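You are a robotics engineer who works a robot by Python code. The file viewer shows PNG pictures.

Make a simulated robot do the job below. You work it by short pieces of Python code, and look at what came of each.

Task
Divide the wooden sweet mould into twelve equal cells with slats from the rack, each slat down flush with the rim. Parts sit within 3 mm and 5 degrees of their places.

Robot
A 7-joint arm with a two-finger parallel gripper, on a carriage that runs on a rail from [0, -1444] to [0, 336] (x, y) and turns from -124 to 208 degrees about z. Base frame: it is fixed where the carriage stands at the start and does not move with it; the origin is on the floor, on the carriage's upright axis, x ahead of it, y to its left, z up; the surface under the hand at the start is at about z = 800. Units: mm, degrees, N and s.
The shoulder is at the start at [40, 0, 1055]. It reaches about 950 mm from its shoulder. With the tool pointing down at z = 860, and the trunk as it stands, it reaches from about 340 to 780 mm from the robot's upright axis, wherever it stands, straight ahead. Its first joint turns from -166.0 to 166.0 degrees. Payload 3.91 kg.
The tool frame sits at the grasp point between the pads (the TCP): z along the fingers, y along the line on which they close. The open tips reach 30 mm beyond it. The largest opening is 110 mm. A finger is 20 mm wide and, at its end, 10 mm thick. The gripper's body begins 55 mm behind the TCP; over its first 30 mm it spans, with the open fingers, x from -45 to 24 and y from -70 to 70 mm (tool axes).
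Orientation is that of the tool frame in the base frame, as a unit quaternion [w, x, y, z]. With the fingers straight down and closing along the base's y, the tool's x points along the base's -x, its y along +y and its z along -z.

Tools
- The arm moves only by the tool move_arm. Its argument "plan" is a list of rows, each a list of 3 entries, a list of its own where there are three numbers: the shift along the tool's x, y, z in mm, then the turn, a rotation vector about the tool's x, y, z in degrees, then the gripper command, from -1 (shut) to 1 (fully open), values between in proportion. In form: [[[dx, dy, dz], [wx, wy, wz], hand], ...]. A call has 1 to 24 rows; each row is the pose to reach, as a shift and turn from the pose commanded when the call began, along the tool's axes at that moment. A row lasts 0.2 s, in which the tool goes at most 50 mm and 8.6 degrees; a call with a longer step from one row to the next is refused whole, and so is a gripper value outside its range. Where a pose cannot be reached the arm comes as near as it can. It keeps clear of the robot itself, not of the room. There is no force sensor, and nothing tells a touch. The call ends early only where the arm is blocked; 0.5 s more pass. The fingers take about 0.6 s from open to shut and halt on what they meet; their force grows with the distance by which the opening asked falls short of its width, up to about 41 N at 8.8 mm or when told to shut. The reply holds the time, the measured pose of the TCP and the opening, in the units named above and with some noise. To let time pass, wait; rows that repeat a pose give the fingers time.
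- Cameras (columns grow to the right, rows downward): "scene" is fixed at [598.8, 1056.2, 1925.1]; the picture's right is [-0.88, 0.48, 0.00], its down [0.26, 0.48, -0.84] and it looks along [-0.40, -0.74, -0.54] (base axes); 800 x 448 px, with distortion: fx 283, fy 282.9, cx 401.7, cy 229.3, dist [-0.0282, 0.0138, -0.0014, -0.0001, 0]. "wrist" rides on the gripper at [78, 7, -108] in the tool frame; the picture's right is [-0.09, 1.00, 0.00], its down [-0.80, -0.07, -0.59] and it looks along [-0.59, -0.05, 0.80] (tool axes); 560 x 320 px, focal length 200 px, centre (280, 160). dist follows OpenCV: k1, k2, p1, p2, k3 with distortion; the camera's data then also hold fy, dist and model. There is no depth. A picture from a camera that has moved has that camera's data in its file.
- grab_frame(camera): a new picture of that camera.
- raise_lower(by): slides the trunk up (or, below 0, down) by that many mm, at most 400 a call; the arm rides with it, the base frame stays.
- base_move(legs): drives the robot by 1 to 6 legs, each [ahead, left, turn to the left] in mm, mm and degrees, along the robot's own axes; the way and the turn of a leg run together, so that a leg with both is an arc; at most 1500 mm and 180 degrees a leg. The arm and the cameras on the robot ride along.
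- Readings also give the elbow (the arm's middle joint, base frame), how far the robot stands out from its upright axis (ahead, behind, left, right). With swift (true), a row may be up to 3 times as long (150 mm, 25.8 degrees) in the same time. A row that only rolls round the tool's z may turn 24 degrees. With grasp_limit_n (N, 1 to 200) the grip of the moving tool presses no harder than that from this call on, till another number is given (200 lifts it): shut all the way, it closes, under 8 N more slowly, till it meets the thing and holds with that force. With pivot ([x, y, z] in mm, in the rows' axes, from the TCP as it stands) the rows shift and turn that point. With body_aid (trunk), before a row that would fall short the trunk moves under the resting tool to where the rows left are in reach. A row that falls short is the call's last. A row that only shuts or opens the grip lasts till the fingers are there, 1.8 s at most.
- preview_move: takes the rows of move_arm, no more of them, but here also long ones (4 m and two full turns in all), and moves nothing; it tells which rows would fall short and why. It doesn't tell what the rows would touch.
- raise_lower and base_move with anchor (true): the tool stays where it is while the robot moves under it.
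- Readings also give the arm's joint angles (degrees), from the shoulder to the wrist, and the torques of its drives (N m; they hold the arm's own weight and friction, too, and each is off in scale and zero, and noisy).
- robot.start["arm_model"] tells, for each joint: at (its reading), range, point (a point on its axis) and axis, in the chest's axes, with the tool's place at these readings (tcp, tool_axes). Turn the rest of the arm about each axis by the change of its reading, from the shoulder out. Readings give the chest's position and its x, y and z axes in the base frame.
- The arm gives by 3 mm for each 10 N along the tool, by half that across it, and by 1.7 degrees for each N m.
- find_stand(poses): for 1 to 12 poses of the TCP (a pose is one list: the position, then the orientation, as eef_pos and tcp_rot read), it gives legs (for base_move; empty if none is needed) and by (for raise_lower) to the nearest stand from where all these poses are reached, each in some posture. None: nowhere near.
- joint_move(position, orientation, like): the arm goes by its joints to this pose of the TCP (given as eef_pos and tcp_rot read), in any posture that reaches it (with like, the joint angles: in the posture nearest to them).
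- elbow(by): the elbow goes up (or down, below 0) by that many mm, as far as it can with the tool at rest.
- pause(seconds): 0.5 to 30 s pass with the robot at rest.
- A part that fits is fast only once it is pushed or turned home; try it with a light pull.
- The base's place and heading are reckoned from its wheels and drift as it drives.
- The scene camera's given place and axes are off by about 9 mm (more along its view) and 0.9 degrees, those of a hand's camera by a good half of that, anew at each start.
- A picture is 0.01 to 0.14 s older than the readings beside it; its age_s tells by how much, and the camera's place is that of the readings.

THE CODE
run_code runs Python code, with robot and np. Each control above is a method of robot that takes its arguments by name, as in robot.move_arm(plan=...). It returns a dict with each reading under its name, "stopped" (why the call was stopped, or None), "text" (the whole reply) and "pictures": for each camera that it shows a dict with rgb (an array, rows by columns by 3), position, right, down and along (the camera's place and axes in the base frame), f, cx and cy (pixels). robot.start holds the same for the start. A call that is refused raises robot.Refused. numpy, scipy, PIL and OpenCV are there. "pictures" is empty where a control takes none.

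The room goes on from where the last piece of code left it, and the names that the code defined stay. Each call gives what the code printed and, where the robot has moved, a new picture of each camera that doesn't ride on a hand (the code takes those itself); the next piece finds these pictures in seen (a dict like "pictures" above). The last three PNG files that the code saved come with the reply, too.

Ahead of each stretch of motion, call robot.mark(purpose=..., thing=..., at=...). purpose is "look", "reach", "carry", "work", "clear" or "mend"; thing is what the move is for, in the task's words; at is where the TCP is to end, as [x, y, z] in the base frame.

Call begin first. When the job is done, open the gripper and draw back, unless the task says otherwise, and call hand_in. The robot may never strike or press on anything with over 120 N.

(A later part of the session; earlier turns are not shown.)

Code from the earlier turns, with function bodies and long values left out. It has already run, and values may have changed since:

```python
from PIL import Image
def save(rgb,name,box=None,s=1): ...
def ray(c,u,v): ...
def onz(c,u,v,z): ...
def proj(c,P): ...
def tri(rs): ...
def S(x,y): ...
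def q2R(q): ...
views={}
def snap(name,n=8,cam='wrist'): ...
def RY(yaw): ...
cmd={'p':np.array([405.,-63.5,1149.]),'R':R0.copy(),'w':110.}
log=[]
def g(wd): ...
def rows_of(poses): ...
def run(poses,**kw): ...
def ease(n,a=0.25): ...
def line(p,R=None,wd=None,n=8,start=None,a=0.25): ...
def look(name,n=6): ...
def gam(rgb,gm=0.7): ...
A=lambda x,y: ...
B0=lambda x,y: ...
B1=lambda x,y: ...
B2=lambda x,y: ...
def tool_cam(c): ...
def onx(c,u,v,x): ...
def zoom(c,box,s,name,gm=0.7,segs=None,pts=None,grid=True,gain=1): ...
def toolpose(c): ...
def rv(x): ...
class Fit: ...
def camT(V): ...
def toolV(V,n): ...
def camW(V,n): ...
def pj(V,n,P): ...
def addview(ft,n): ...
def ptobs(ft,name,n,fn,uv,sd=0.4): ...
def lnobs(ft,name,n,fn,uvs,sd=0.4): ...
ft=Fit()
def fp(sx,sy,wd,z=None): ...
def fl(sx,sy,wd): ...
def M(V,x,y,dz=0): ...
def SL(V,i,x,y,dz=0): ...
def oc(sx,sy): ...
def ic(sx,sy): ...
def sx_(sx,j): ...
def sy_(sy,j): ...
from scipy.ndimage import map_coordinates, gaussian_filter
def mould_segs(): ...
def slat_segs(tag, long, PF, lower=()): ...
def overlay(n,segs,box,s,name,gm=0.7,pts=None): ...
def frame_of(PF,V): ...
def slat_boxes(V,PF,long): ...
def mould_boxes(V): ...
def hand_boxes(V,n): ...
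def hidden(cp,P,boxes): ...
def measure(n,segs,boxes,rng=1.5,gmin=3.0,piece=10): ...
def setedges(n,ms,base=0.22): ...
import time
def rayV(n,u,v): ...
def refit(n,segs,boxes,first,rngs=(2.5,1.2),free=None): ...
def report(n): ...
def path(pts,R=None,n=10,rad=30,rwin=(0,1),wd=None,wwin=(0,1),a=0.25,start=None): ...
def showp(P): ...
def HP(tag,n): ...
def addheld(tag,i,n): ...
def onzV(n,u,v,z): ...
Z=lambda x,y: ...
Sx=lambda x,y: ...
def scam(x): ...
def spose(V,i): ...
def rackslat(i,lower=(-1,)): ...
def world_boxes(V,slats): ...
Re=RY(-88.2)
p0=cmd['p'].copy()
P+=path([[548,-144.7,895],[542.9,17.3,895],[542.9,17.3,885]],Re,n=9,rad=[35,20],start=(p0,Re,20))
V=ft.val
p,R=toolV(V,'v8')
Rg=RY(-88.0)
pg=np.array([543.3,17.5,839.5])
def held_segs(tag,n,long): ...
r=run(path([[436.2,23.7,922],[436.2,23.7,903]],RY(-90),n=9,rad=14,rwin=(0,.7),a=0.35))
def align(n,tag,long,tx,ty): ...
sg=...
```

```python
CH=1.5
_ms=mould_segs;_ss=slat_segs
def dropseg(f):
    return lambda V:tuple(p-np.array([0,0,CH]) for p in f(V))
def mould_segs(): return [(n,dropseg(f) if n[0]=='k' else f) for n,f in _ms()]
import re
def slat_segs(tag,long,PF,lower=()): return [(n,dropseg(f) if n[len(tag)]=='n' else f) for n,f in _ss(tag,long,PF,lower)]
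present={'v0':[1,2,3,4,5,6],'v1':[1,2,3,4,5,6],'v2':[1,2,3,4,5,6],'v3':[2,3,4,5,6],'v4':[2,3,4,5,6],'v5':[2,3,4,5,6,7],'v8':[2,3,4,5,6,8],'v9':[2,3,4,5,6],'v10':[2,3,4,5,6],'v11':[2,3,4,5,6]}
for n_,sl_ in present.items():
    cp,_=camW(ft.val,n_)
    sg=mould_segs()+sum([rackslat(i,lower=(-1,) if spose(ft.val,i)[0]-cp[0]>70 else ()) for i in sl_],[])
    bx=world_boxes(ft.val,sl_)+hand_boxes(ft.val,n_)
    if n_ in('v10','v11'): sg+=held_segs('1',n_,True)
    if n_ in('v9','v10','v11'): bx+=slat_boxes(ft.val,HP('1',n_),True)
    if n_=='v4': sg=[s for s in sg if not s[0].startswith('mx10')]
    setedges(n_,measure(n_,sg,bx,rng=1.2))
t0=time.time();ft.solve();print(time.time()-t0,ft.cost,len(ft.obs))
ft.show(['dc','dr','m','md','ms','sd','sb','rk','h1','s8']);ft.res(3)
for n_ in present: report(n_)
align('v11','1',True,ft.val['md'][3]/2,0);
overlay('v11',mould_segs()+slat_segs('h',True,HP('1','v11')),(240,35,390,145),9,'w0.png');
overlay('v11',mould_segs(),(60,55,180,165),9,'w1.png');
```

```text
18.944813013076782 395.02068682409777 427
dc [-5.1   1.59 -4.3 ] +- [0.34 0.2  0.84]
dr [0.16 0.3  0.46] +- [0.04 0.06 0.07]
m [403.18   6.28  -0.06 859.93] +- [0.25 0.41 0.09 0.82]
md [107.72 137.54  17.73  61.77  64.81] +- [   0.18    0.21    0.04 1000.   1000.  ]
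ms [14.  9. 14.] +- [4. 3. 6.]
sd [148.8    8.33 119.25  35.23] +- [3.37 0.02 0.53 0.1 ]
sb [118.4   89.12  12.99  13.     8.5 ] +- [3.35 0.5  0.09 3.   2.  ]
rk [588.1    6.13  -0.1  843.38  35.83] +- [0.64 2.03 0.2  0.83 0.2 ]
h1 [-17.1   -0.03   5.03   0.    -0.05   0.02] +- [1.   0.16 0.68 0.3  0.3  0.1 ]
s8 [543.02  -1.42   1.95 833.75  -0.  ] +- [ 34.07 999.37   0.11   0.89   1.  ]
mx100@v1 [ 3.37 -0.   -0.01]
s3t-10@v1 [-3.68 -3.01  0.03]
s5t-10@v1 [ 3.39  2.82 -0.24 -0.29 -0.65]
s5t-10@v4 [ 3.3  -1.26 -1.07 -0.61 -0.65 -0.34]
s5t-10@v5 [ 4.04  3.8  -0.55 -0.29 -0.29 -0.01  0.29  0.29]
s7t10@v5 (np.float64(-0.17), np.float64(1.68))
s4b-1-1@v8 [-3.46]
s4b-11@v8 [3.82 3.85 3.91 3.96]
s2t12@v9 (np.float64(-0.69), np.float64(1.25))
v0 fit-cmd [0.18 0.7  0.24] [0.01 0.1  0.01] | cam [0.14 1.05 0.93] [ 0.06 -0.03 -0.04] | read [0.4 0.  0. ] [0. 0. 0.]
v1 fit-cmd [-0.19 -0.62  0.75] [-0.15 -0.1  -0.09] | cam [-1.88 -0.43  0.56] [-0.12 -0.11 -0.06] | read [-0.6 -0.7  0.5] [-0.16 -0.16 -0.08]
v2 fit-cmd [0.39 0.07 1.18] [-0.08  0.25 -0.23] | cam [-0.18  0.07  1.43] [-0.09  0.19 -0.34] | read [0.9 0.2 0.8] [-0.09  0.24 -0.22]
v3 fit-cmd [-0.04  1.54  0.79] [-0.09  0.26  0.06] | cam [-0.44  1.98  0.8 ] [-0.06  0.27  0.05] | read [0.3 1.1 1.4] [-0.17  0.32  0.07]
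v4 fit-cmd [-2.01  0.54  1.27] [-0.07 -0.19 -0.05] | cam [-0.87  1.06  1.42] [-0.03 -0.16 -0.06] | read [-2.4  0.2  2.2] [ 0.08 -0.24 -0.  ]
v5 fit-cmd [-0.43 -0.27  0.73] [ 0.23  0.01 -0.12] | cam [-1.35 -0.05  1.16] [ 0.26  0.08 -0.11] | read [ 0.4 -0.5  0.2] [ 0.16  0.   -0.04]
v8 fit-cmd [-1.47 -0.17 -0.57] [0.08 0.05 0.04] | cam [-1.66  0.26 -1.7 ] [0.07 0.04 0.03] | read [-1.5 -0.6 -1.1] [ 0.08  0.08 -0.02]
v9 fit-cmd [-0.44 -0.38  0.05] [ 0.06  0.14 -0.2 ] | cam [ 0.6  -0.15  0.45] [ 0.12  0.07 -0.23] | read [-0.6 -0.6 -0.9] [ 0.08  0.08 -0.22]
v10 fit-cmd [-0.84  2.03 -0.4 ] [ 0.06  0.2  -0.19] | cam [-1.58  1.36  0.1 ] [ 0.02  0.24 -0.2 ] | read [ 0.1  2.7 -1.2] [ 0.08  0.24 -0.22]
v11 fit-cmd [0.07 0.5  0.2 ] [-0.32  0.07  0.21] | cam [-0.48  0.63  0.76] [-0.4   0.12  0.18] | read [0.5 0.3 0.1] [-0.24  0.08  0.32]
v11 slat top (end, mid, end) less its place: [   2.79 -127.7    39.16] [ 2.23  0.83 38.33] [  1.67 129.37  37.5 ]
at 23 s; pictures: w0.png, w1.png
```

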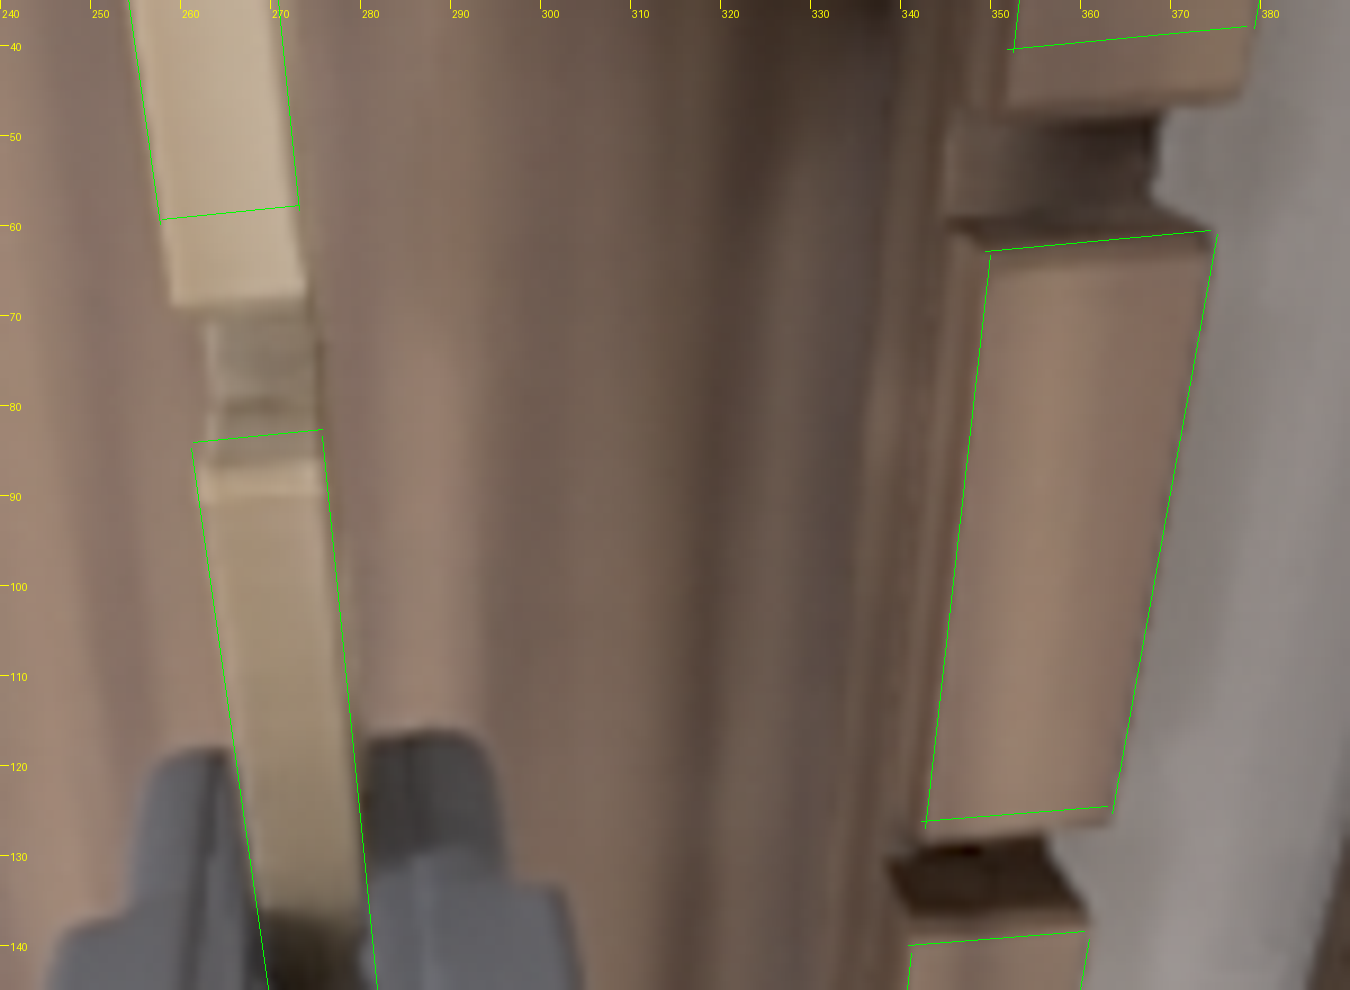

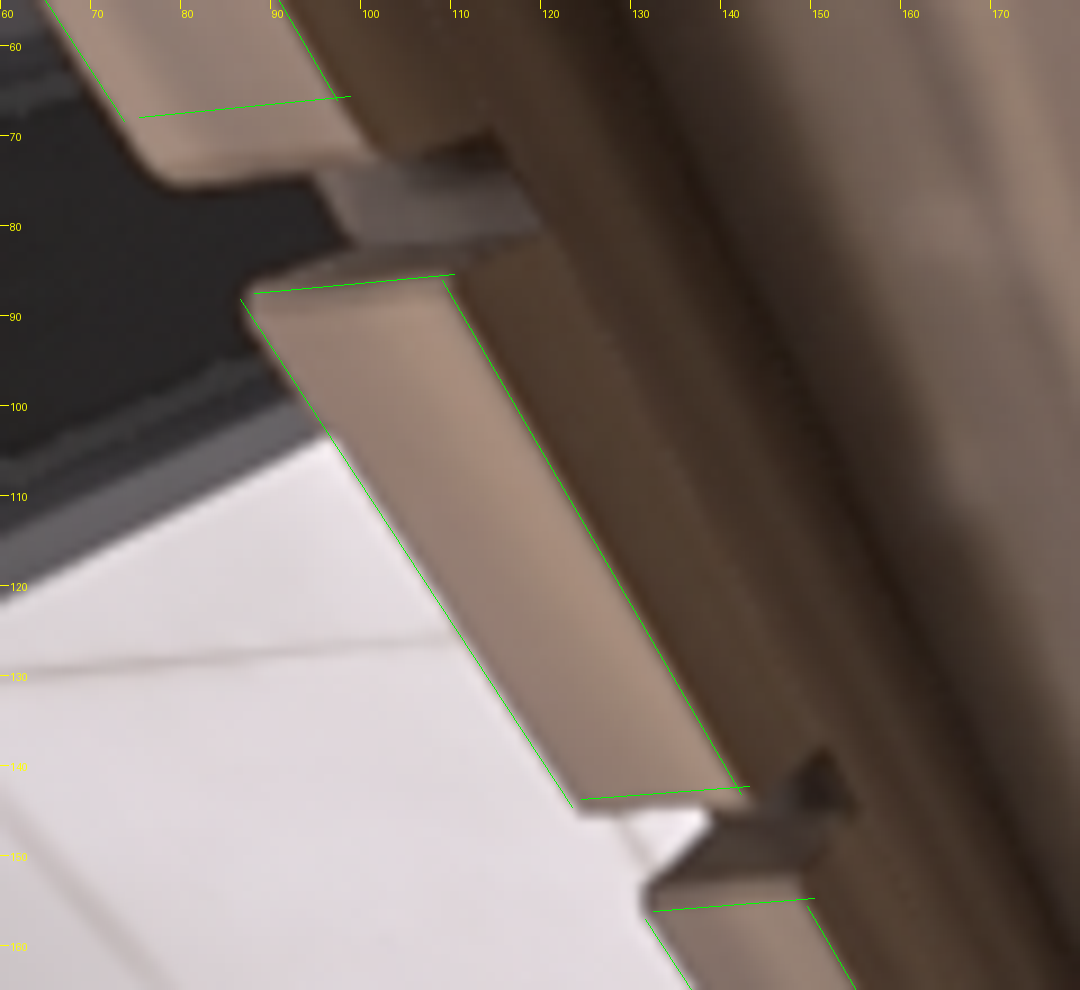

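```python
def dropseg(f):
    h=lambda V:tuple(p-np.array([0,0,CH]) for p in f(V))
    h.lift=CH;return h
from scipy.ndimage import spline_filter
def measure(n,segs,boxes,rng=1.5,gmin=3.0,piece=10):
    V=ft.val;V.pop('_c',None);c=views[n];cp,cR=camW(V,n)
    if c.get('spl') is None: c['spl']=[spline_filter(c['rgb'][...,q]) for q in range(3)]
    out=[]
    for nm,f in segs:
        a,b=f(V);N=max(8,int(np.linalg.norm(b-a)*2));t=np.linspace(0,1,N);P=a+np.outer(t,b-a)
        ok=((P-cp)@cR[:,2]>30)
        if not ok.any(): continue
        uv=pj(V,n,P);ok&=(uv[:,0]>3)&(uv[:,0]<557)&(uv[:,1]>2)&(uv[:,1]<310)&~hidden(cp,P+[0,0,getattr(f,'lift',0)],boxes)
        ok&=~((uv[:,1]>186-(uv[:,0]-130)*0.068)&(uv[:,0]>95)&(uv[:,0]<460))
        ok&=(np.linalg.norm(uv-uv[0],axis=1)>1.2)&(np.linalg.norm(uv-uv[-1],axis=1)>1.2)
        if ok.sum()<2: continue
        U=uv[ok];d=U[-1]-U[0];L=np.linalg.norm(d)
        if L<0.8: continue
        d/=L;nr=np.array([-d[1],d[0]]);s=(U-U[0])@d;k=max(1,int(round(L/piece)));bins=np.minimum((s/L*k).astype(int),k-1);got=[]
        for j in range(k):
            Q=U[bins==j]
            if len(Q)<2: continue
            off=np.arange(-rng-1,rng+1.01,0.1);XY=Q[:,None,:]+off[None,:,None]*nr
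            pr=np.stack([map_coordinates(c['spl'][ch],[XY[...,1]-.5,XY[...,0]-.5],order=3,prefilter=False,mode='nearest').mean(0) for ch in range(3)],1)
            gr=np.linalg.norm(pr[10:]-pr[:-10],axis=1)/np.sqrt(3);o2=off[5:-5];i=gr.argmax()
            if gr[i]<gmin or abs(o2[i])>rng+0.25: continue
            got.append((*(Q.mean(0)+o2[i]*nr),gr[i]))
        if got: out.append((nm,f,np.array(got)))
    return out
V=ft.val;V['md'][3:]=[65.16,61.42];V['ms'][0]=8.95;V['sb'][3]=8.8;V['s8'][:2]=[543.2,-0.4];V['s1'][:2]=[543.4,-0.6];V['s7'][:2]=[520.1,-0.65]
ft.par('ms',[8.95,9,14],[1,3,6]);ft.par('sb',[118.9,89.1,13,8.8,8.5],[5,5,4,1,2])
for it in range(2):
  for n_,sl_ in present.items():
    cp,_=camW(ft.val,n_)
    sg=mould_segs()+sum([rackslat(i,lower=(-1,) if spose(ft.val,i)[0]-cp[0]>70 else ()) for i in sl_],[])
    bx=world_boxes(ft.val,sl_)+hand_boxes(ft.val,n_)
    if n_ in('v10','v11'): sg+=held_segs('1',n_,True)
    if n_ in('v9','v10','v11'): bx+=slat_boxes(ft.val,HP('1',n_),True)
    if n_=='v4': sg=[s for s in sg if not s[0].startswith('mx10')]
    setedges(n_,measure(n_,sg,bx,rng=1.4 if it==0 else 1.0))
  t0=time.time();ft.solve();print(time.time()-t0,ft.cost,len(ft.obs))
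ft.show(['dc','dr','m','md','ms','sd','sb','rk','h1','s8','s7','s1']);ft.res(3)
for n_ in present: report(n_)
align('v11','1',True,ft.val['md'][3]/2,0);
overlay('v11',mould_segs()+slat_segs('h',True,HP('1','v11')),(240,35,390,145),9,'w0.png');
overlay('v11',mould_segs(),(60,55,180,165),9,'w1.png');
```

```text
23.92840838432312 490.2252296919346 533
20.687438249588013 403.9542712835001 544
dc [-5.35  1.64 -3.34] +- [0.31 0.19 0.71]
dr [0.18 0.27 0.47] +- [0.04 0.06 0.06]
m [403.01   6.19  -0.07 858.76] +- [0.24 0.32 0.08 0.68]
md [107.87 137.63  17.76  65.66  61.94] +- [0.16 0.18 0.04 0.22 0.1 ]
ms [ 8.94  9.   14.  ] +- [0.05 3.   6.  ]
sd [149.08   8.33 119.08  35.23] +- [0.38 0.02 0.52 0.09]
sb [118.66  88.98  12.99   8.59   8.5 ] +- [0.34 0.48 0.09 0.09 2.  ]
rk [588.1    5.94  -0.15 842.29  35.82] +- [0.64 1.89 0.2  0.69 0.19]
h1 [-16.9    0.03   5.09  -0.    -0.07   0.05] +- [0.3  0.16 0.68 0.3  0.3  0.1 ]
s8 [543.08  -0.97   1.94 834.41   0.  ] +- [0.2  0.35 0.1  0.73 1.  ]
s7 [520.18  -0.6    1.73 834.55   0.  ] +- [0.39 0.35 0.19 0.99 4.  ]
s1 [543.55  -0.91   1.93 834.43  -0.16] +- [0.19 0.32 0.09 0.74 0.71]
mx100@v1 [ 3.23 -0.1  -0.09]
kx1-1-1@v1 [3.72]
ky-1-1-1@v1 [3.1]
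kx101@v2 [-3.17 -1.82]
s4b-11@v8 [3.86 3.9  3.95 4.  ]
s2t12@v9 (np.float64(-0.72), np.float64(1.12))
v0 fit-cmd [0.12 0.64 0.31] [ 0.02  0.11 -0.03] | cam [0.14 1.05 0.93] [ 0.06 -0.03 -0.04] | read [0.4 0.  0. ] [0. 0. 0.]
v1 fit-cmd [-0.09 -0.59  0.77] [-0.15 -0.09 -0.1 ] | cam [-1.88 -0.43  0.56] [-0.12 -0.11 -0.06] | read [-0.6 -0.7  0.5] [-0.16 -0.16 -0.08]
v2 fit-cmd [0.4  0.25 1.12] [-0.09  0.24 -0.25] | cam [-0.18  0.07  1.43] [-0.09  0.19 -0.34] | read [0.9 0.2 0.8] [-0.09  0.24 -0.22]
v3 fit-cmd [-0.01  1.89  0.7 ] [-0.09  0.26  0.06] | cam [-0.44  1.98  0.8 ] [-0.06  0.27  0.05] | read [0.3 1.1 1.4] [-0.17  0.32  0.07]
v4 fit-cmd [-2.06  0.57  1.33] [-0.08 -0.19 -0.03] | cam [-0.87  1.06  1.42] [-0.03 -0.16 -0.06] | read [-2.4  0.2  2.2] [ 0.08 -0.24 -0.  ]
v5 fit-cmd [-0.42 -0.2   0.7 ] [ 0.19  0.03 -0.11] | cam [-1.35 -0.05  1.16] [ 0.26  0.08 -0.11] | read [ 0.4 -0.5  0.2] [ 0.16  0.   -0.04]
v8 fit-cmd [-1.44 -0.11 -0.63] [0.09 0.05 0.05] | cam [-1.66  0.26 -1.7 ] [0.07 0.04 0.03] | read [-1.5 -0.6 -1.1] [ 0.08  0.08 -0.02]
v9 fit-cmd [-0.42 -0.47 -0.06] [ 0.07  0.13 -0.21] | cam [ 0.6  -0.15  0.45] [ 0.12  0.07 -0.23] | read [-0.6 -0.6 -0.9] [ 0.08  0.08 -0.22]
v10 fit-cmd [-0.8   1.64 -0.44] [ 0.06  0.2  -0.19] | cam [-1.58  1.36  0.1 ] [ 0.02  0.24 -0.2 ] | read [ 0.1  2.7 -1.2] [ 0.08  0.24 -0.22]
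v11 fit-cmd [0.03 0.31 0.22] [-0.3   0.07  0.23] | cam [-0.48  0.63  0.76] [-0.4   0.12  0.18] | read [0.5 0.3 0.1] [-0.24  0.08  0.32]
v11 slat top (end, mid, end) less its place: [   1.06 -127.7    40.29] [ 0.48  0.93 39.46] [ -0.1  129.56  38.62]
at 23 s; pictures: w0.png, w1.png
```

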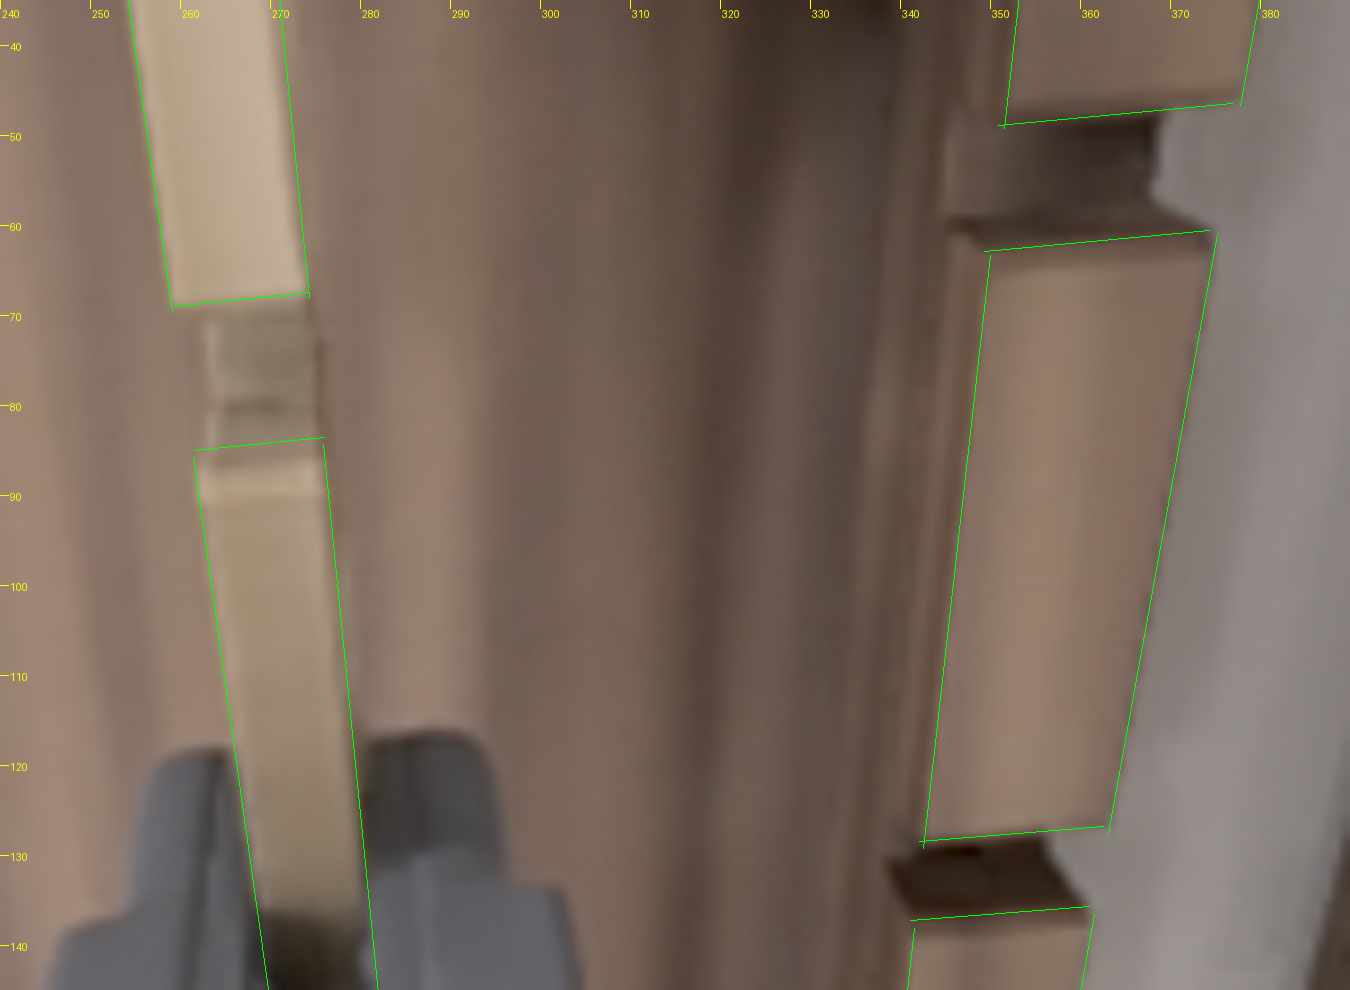

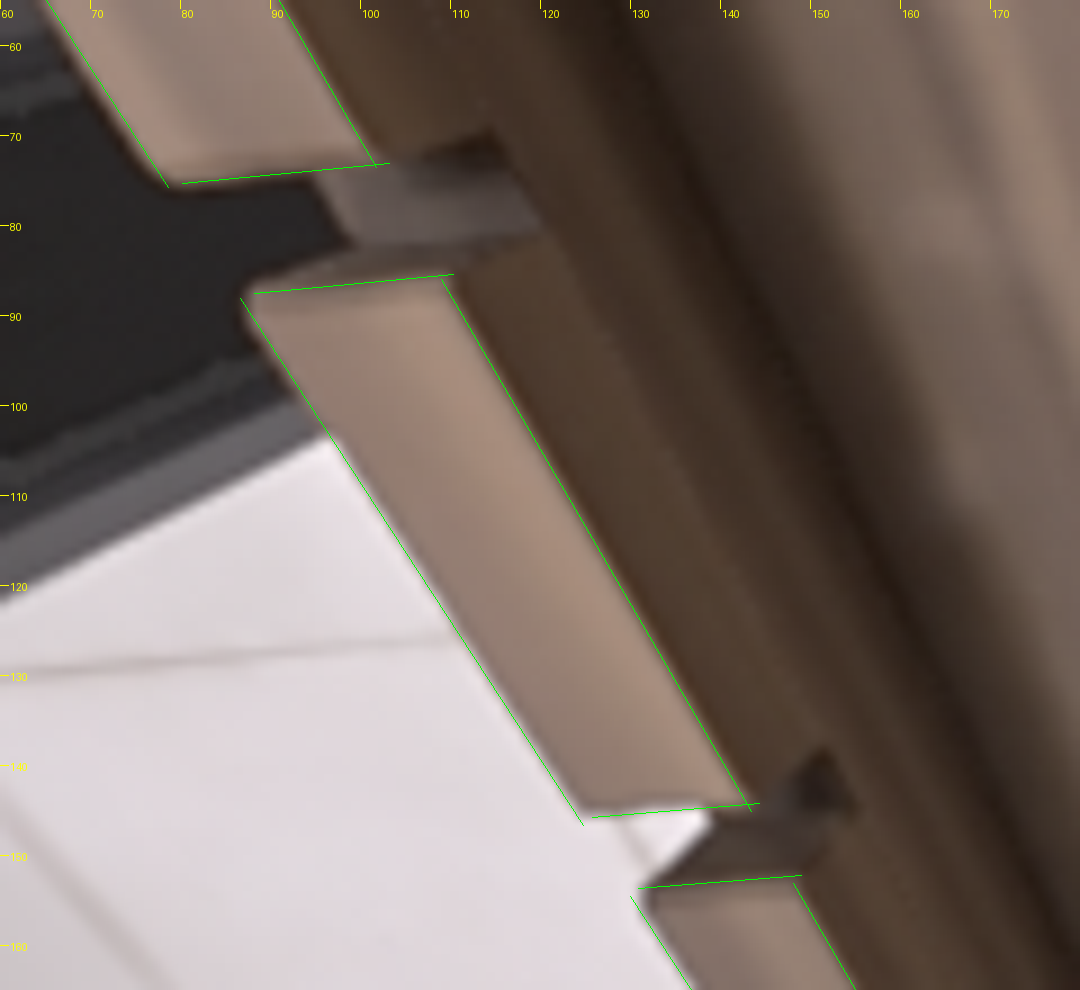

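```python
def onzT(u,v,z):
    o,d=rayV('T',u,v);return o+d*(z-o[2])/d[2]
a,b,c_=onzT(266.3,68.5,5.1),onzT(268.7,90.3,5.1),onzT(268.5,86.6,6.6);print(a,b,c_,'centre',(a[0]+b[0])/2-61.9, c_[0]+4.47-61.9)
hx=((a[0]+b[0])/2-61.9)
ft.obs=[o for o in ft.obs if not o[0].startswith('h1n')]
h=ft.val['h1'].copy();h[0]=hx;ft.par('h1',h,[0.2,0.2,0.5,0.3,0.3,0.1])
def held_segs(tag,n,long):
    return [s for s in slat_segs('h'+tag,long,HP(tag,n)) if s[0].startswith('h%st-1'%tag)]
def quick(n,segs,boxes,free=(),rngs=(2.5,1.1)):
    if 'pose_'+n not in ft.val: addview(ft,n)
    keep=[o for o in ft.obs if not o[0].endswith('@'+n)];ft.obs=[];sd=dict(ft.sd)
    for rg in rngs:
        setedges(n,measure(n,segs,boxes(ft.val)+hand_boxes(ft.val,n),rng=rg));ft.solve(free=list(free)+['pose_'+n])
    print(n,'cost',round(ft.cost,1),'segs',len(ft.obs));sd.update(ft.sd);ft.sd=sd;ft.obs=keep+ft.obs;report(n)
e=align('v11','1',True,ft.val['md'][3]/2,0)
Ri=rv([0.25,0,0])@RY(-90.25)
pi=cmd['p']+[-e[1,0],-e[1,1],-(e[1,2]-17)];print(pi)
r=run([(cmd['p']+[-e[1,0],-e[1,1],-1.0],Ri,0)]+line(pi,Ri,n=4,a=0.4,start=(cmd['p']+[-e[1,0],-e[1,1],-1.0],Ri,0)))
c=look('v12')
sg=mould_segs()+sum([rackslat(i) for i in range(2,7)],[])
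quick('v12',sg+held_segs('1','v12',True),lambda V:world_boxes(V,[2,3,4,5,6])+slat_boxes(V,HP('1','v12'),True),['h1'])
ft.show(['h1']);e=align('v12','1',True,ft.val['md'][3]/2,0)
overlay('v12',mould_segs()+slat_segs('h',True,HP('1','v12')),(40,0,440,190),3.8,'w0.png');
```

```text
[49.58 -0.13  5.1 ] [37.86 -0.28  5.1 ] [39.52 -0.25  6.6 ] centre -18.183367076969155 -17.914867063342
v11 slat top (end, mid, end) less its place: [   1.06 -128.98   40.3 ] [ 0.49 -0.35 39.47] [ -0.09 128.28  38.63]
[435.71  24.05 880.53]
t 24.0 stopped None pos [436.3, 24.3, 882.6] err [0.59 0.25 2.07] rot err [ 0.88 -0.17  0.25] w 7.1
  q [-14.1, 24.9, -12.6, 127.2, 13.1, 28.9, 81.2] tau [0.13, -13.08, -0.89, -4.72, -0.07, -0.23, 0.13] chest [-0.3, 0.5, 1056.5]
v12 cost 54.8 segs 40
v12 fit-cmd [-0.12  0.93  2.16] [ 0.75 -0.13  0.13] | cam [0.16 1.69 2.83] [0.81 0.03 0.13] | read [0.59 0.25 2.07] [ 0.88 -0.17  0.25]
h1 [-18.18   0.02   5.08  -0.    -0.04   0.02] +- [0.2  0.11 0.49 0.3  0.29 0.07]
v12 slat top (end, mid, end) less its place: [  -0.4  -127.88   16.36] [-0.26  0.73 18.53] [ -0.12 129.35  20.7 ]
at 24 s; pictures: scene, w0.png
```

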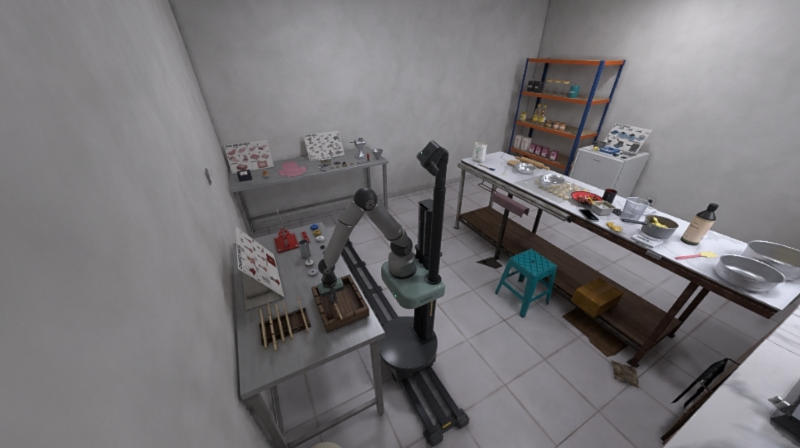

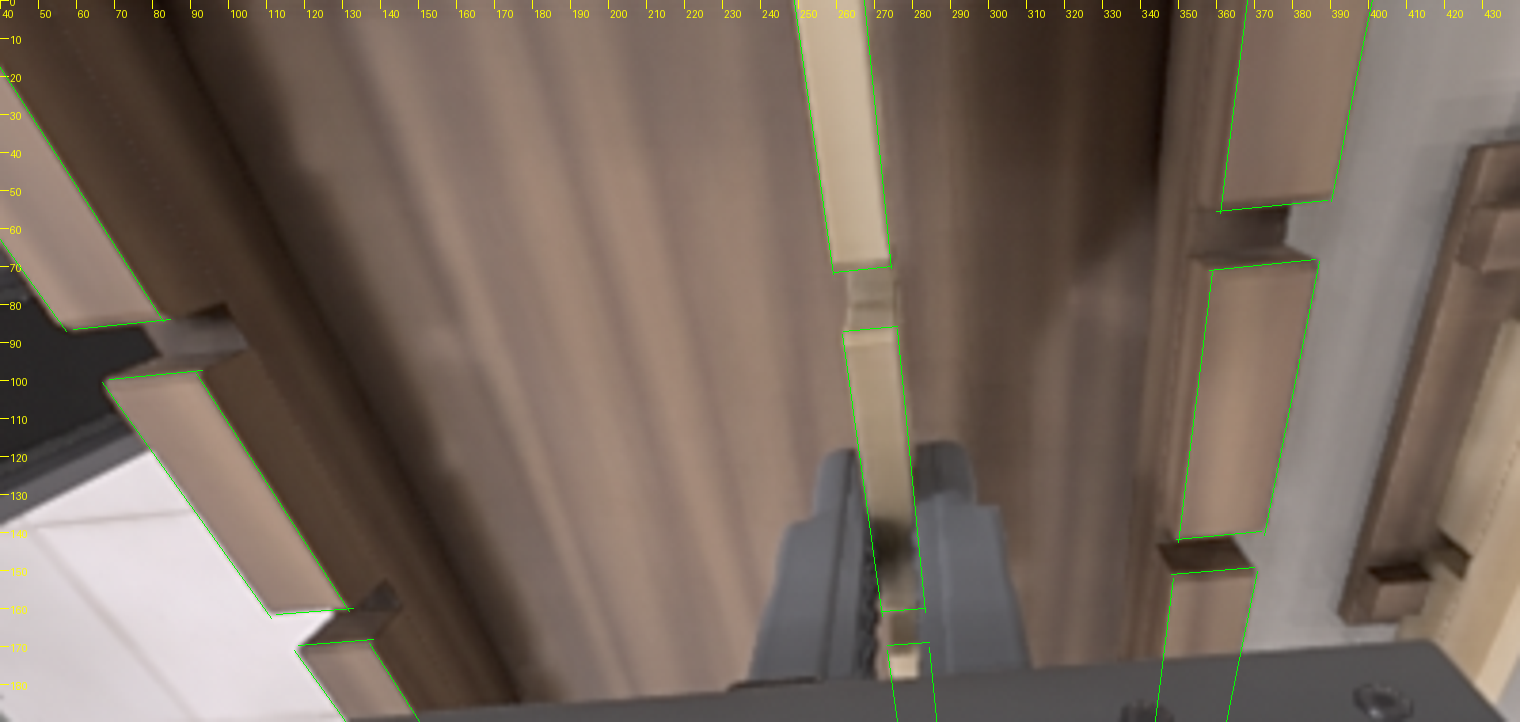

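```python
c=look('v13');print(c['position'],views['v12']['position'],c['age_s'],c['along'],views['v12']['along'])
print(np.abs(c['rgb']-views['v12']['rgb']).mean())
print(log[-1])
s=snap('s3',8,'scene');zoom(s,(295,268,380,345),13,'s0.png',gain=1.5,gm=0.8)
d=np.abs(views['v12']['rgb']-views['v11']['rgb'])
im=np.concatenate([np.array(zoom(views[n_],(245,0,295,180),7,None)) for n_ in('v9','v11','v12')],1);Image.fromarray(im).save('w0.png')
```

```text
[442.9 102.  993.2] [442.9 102.  993.2] 0.046 [-0.05 -0.58 -0.82] [-0.05 -0.58 -0.82]
5.568426
{'stopped': None, 't': 24.0, 'eef_pos': [436.3, 24.3, 882.6], 'tcp_rot': [-0.006, 0.707, 0.707, 0.008], 'width': 7.1, 'joint angles': [-14.1, 24.9, -12.6, 127.2, 13.1, 28.9, 81.2], 'joint torques': [0.13, -13.08, -0.89, -4.72, -0.07, -0.23, 0.13], 'elbow': [229.7, 41.0, 1387.2], "joints allow a turn about the tool's z of": [140.0, -320.0], 'trunk travel left (down, up)': [-500.0, 90.0], 'robot x, y, heading': [-0.7, -0.9, -0.1], 'stands out': [492.0, 209.0, 546.0, 1654.0], 'chest position': [-0.3, 0.5, 1056.5], 'chest axes': [[1.0, 0.0, 0.0001], [0.0, 1.0, 0.0001], [-0.0001, -0.0001, 1.0]], 'cmd': (array([435.71,  24.05, 880.53]), array([[ 0.,  1.,  0.],
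       [ 1., -0.,  0.],
       [ 0., -0., -1.]]), np.float64(0.0))}
at 24 s; pictures: s0.png, w0.png
```

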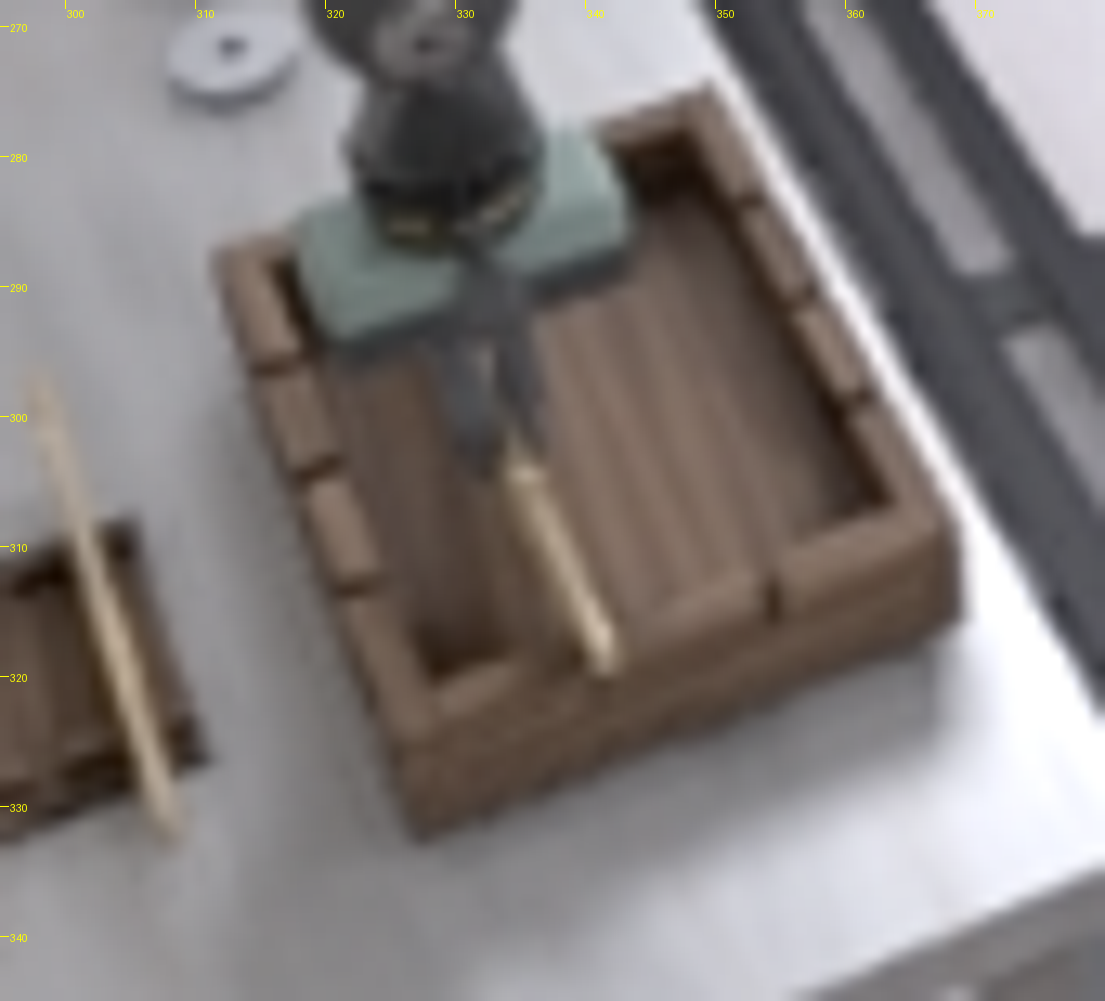

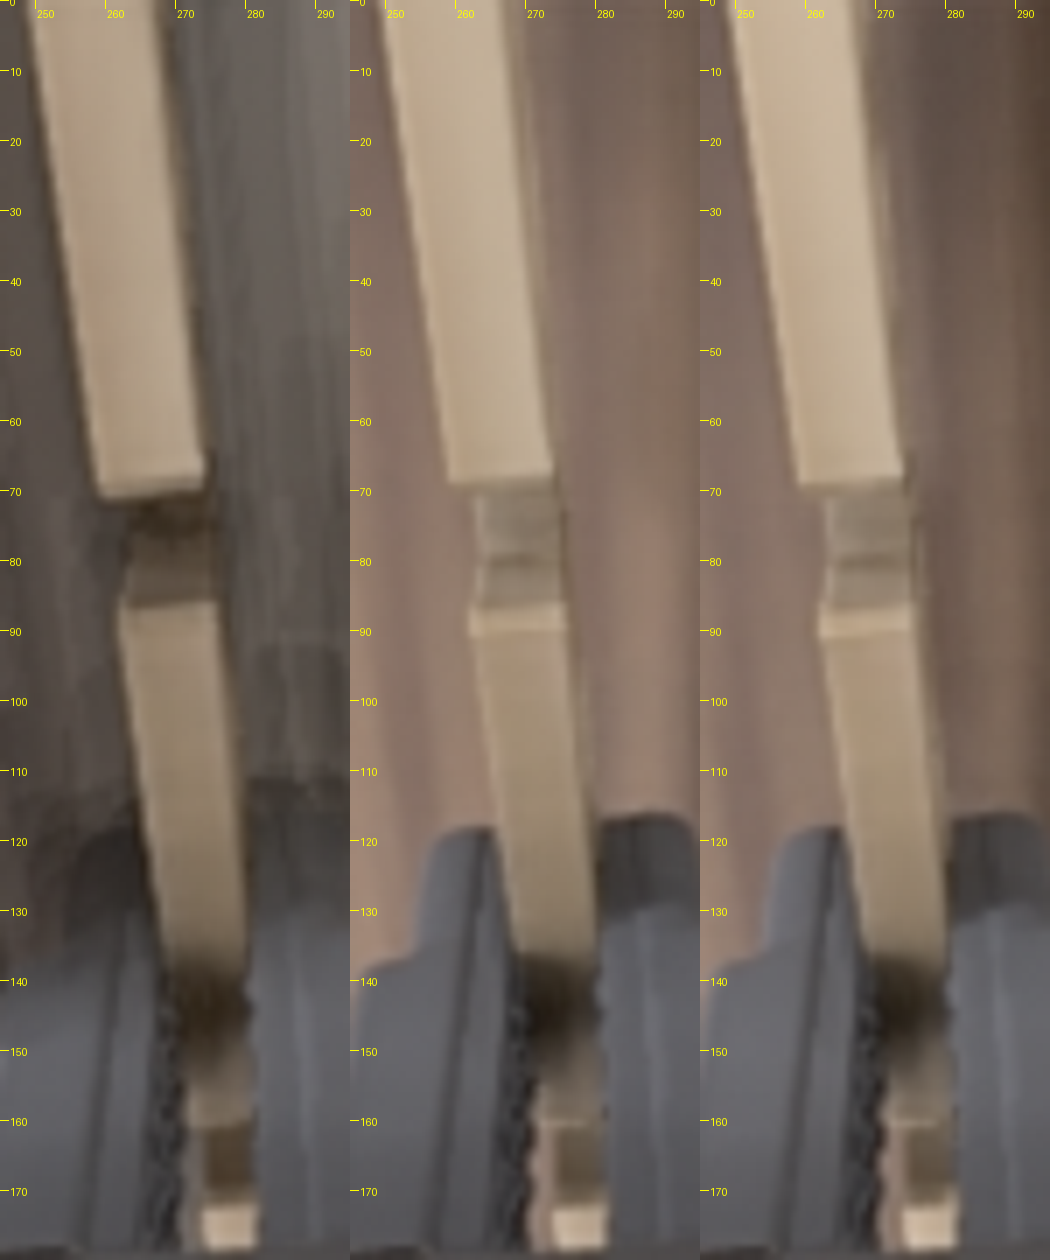

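```python
robot.mark(purpose='carry',thing='long slat',at=[435.8,22.8,864])
r=run([(cmd['p']+[0.1,-1.3,0],cmd['R'],0),(cmd['p']+[0.1,-1.3,-1.5],cmd['R'],0)])
c=look('v14')
quick('v14',sg+held_segs('1','v14',True),lambda V:world_boxes(V,[2,3,4,5,6])+slat_boxes(V,HP('1','v14'),True),['h1'])
ft.show(['h1']);e=align('v14','1',True,ft.val['md'][3]/2,0)
im=np.concatenate([np.array(zoom(views[n_],(245,0,295,180),6,None)) for n_ in('v11','v12','v14')],1);Image.fromarray(im).save('w0.png')
```

```text
t 24.6 stopped None pos [436.4, 24.1, 882.8] err [0.59 1.35 3.77] rot err [ 0.88 -0.16  0.09] w 7.1
  q [-13.9, 25.0, -12.5, 127.3, 13.3, 28.7, 81.0] tau [-0.6, -12.44, -0.85, -3.9, -0.07, -0.15, 0.13] chest [-0.4, 0.5, 1056.5]
v14 cost 52.6 segs 40
v14 fit-cmd [-0.39  1.33  2.86] [ 0.8  -0.24  0.02] | cam [0.46 1.17 3.06] [ 0.85 -0.24  0.04] | read [0.59 1.35 3.77] [ 0.88 -0.16  0.09]
h1 [-18.18   0.02   5.08  -0.    -0.04   0.02] +- [0.2  0.11 0.49 0.3  0.29 0.07]
v14 slat top (end, mid, end) less its place: [  -0.85 -128.77   15.45] [-0.44 -0.16 17.71] [ -0.04 128.46  19.98]
at 25 s; pictures: scene, w0.png
```

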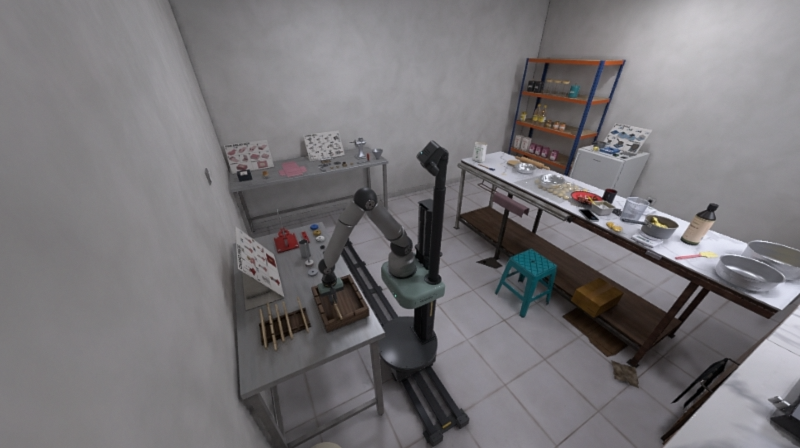

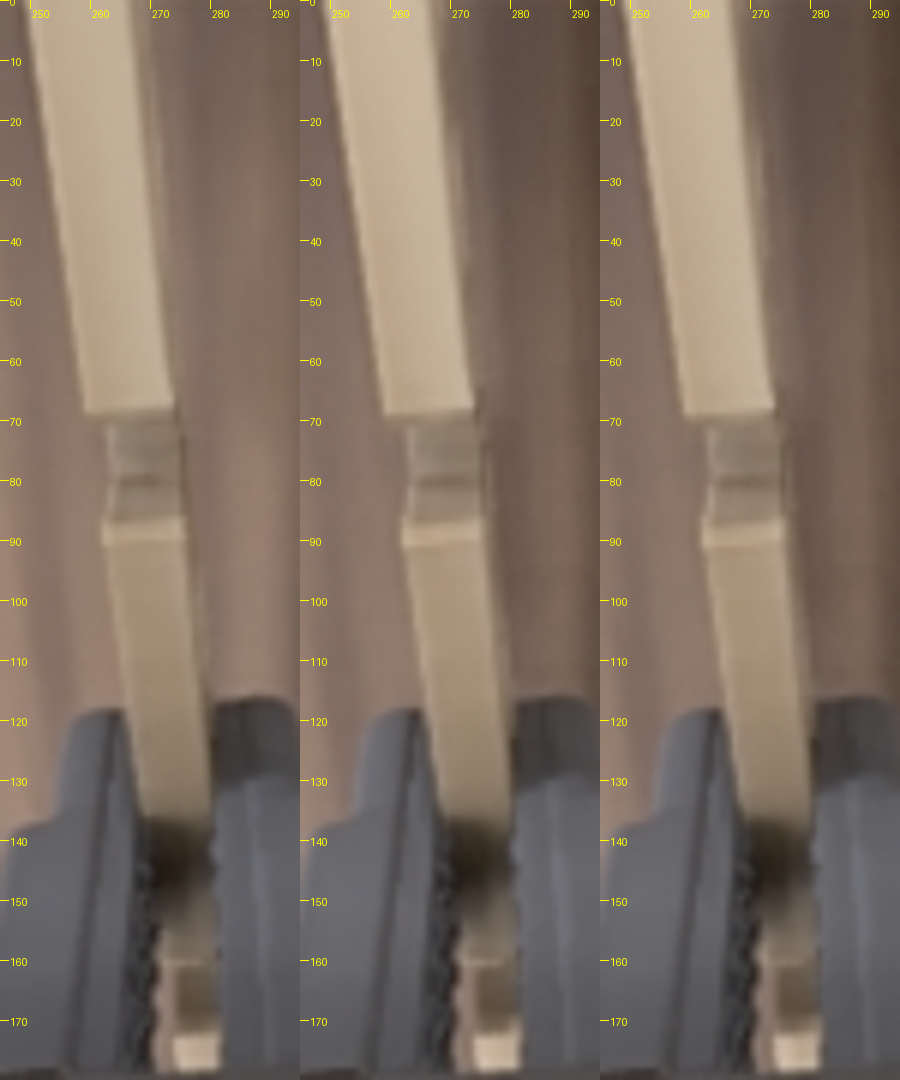

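```python
V=ft.val
for uv in[(114.5,69.3),(120.3,80.3),(151.7,138.3),(155.7,145.3)]:
    o,d=rayV('v11',*uv);X=V['m'][0]-V['md'][0]+V['md'][2];p=o+d*(X-o[0])/d[0];print('slot floor',p-V['m'][[0,1,3]])
T_=lambda t:rv([t,0,0])@RY(-90.25)
x=436.2
r=run([([x,22.6,881.3],T_(1.2),0),([x,21.9,881.3],T_(1.2),0),([x,21.9,881.3],T_(1.2),0),([x,22.3,879.5],T_(0.6),0),([x,22.7,877.5],T_(0.1),0)])
c=look('v15')
quick('v15',sg+held_segs('1','v15',True),lambda V:world_boxes(V,[2,3,4,5,6])+slat_boxes(V,HP('1','v15'),True),['h1'])
ft.show(['h1']);e=align('v15','1',True,ft.val['md'][3]/2,0)
im=np.concatenate([np.array(zoom(views[n_],(245,0,295,180),6,None)) for n_ in('v11','v14','v15')],1);Image.fromarray(im).save('w0.png')
```

```text
slot floor [-90.11  66.43 -14.12]
slot floor [-90.11  58.12 -13.95]
slot floor [-90.11   3.7  -13.9 ]
slot floor [-90.11  -4.55 -14.16]
t 26.1 stopped None pos [435.4, 22.8, 878.9] err [-0.8  0.1  1.4] rot err [ 0.06 -0.16  0.09] w 7.1
  q [-15.1, 25.5, -13.4, 127.3, 12.3, 28.3, 82.3] tau [0.59, -14.8, -0.68, -4.22, 0.11, -0.01, 0.07] chest [-0.2, 0.5, 1056.4]
v15 cost 59.2 segs 40
v15 fit-cmd [-0.58  0.83  1.01] [-0.09 -0.14  0.02] | cam [-1.56  0.56  0.6 ] [-0.03  0.01  0.07] | read [-0.8  0.1  1.4] [ 0.06 -0.16  0.09]
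h1 [-18.18   0.02   5.08  -0.    -0.05   0.03] +- [0.2  0.11 0.49 0.3  0.29 0.07]
v15 slat top (end, mid, end) less its place: [  -0.69 -129.43   14.74] [-0.27 -0.8  14.66] [  0.16 127.83  14.58]
at 26 s; pictures: scene, w0.png
```

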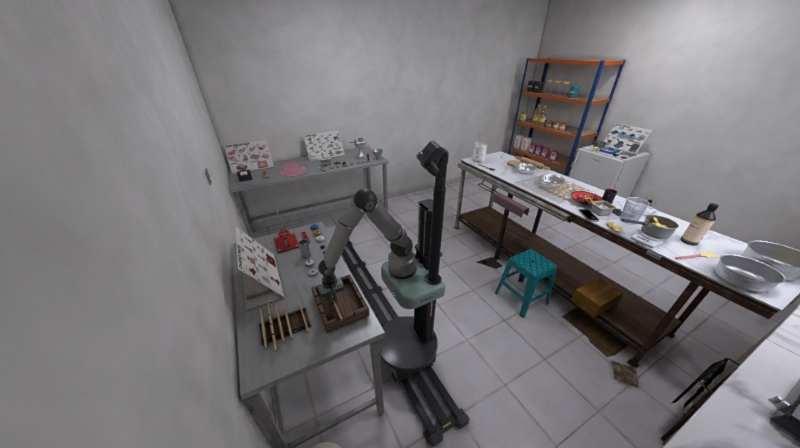

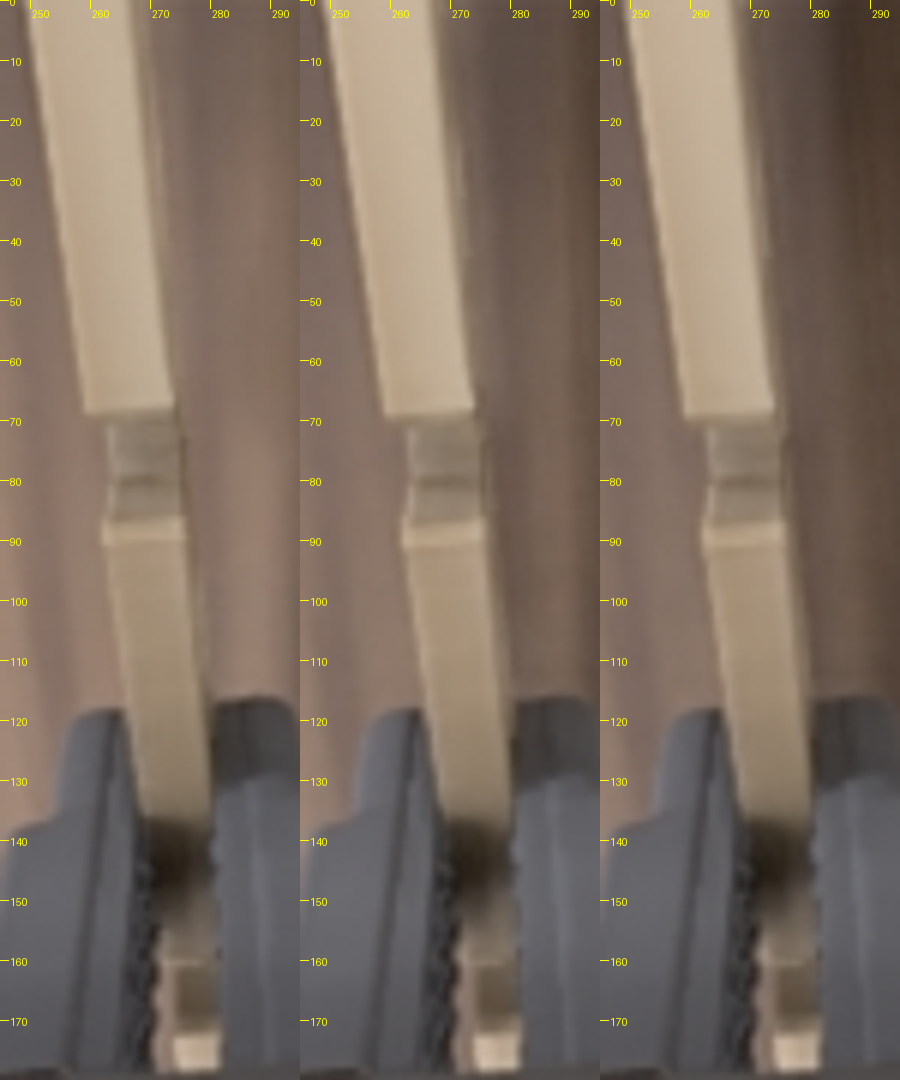

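```python
r=run(line([436.4,23.0,862.6],rv([0.1,0,0])@RY(-90.1),n=4,a=0.4))
c=look('v16')
quick('v16',sg+held_segs('1','v16',True),lambda V:world_boxes(V,[2,3,4,5,6])+slat_boxes(V,HP('1','v16'),True),['h1'])
ft.show(['h1']);e=align('v16','1',True,ft.val['md'][3]/2,0)
im=np.concatenate([np.array(zoom(views[n_],(245,0,295,180),6,None)) for n_ in('v15','v16')],1);Image.fromarray(im).save('w0.png')
overlay('v16',mould_segs()+slat_segs('h',True,HP('1','v16')),(0,0,440,190),3.4,'w1.png');
```

```text
t 27.2 stopped None pos [436.5, 24.2, 865.5] err [0.1 1.2 2.9] rot err [-0.42 -0.16 -0.06] w 7.1
  q [-15.1, 27.6, -13.1, 127.3, 12.8, 26.2, 82.2] tau [-0.82, -13.95, -0.9, -4.59, 0.21, 0.12, 0.16] chest [-0.2, 0.7, 1056.5]
v16 cost 56.1 segs 33
v16 fit-cmd [-0.31  1.29  1.76] [-0.58 -0.16 -0.1 ] | cam [-0.09  0.81  2.23] [-0.63 -0.07 -0.06] | read [0.1 1.2 2.9] [-0.42 -0.16 -0.06]
h1 [-18.18  -0.01   5.06   0.    -0.01  -0.02] +- [0.2  0.11 0.49 0.3  0.3  0.08]
v16 slat top (end, mid, end) less its place: [  -0.05 -128.71    1.77] [ 0.19 -0.08  0.68] [  0.44 128.54  -0.4 ]
at 27 s; pictures: scene, w0.png, w1.png
```

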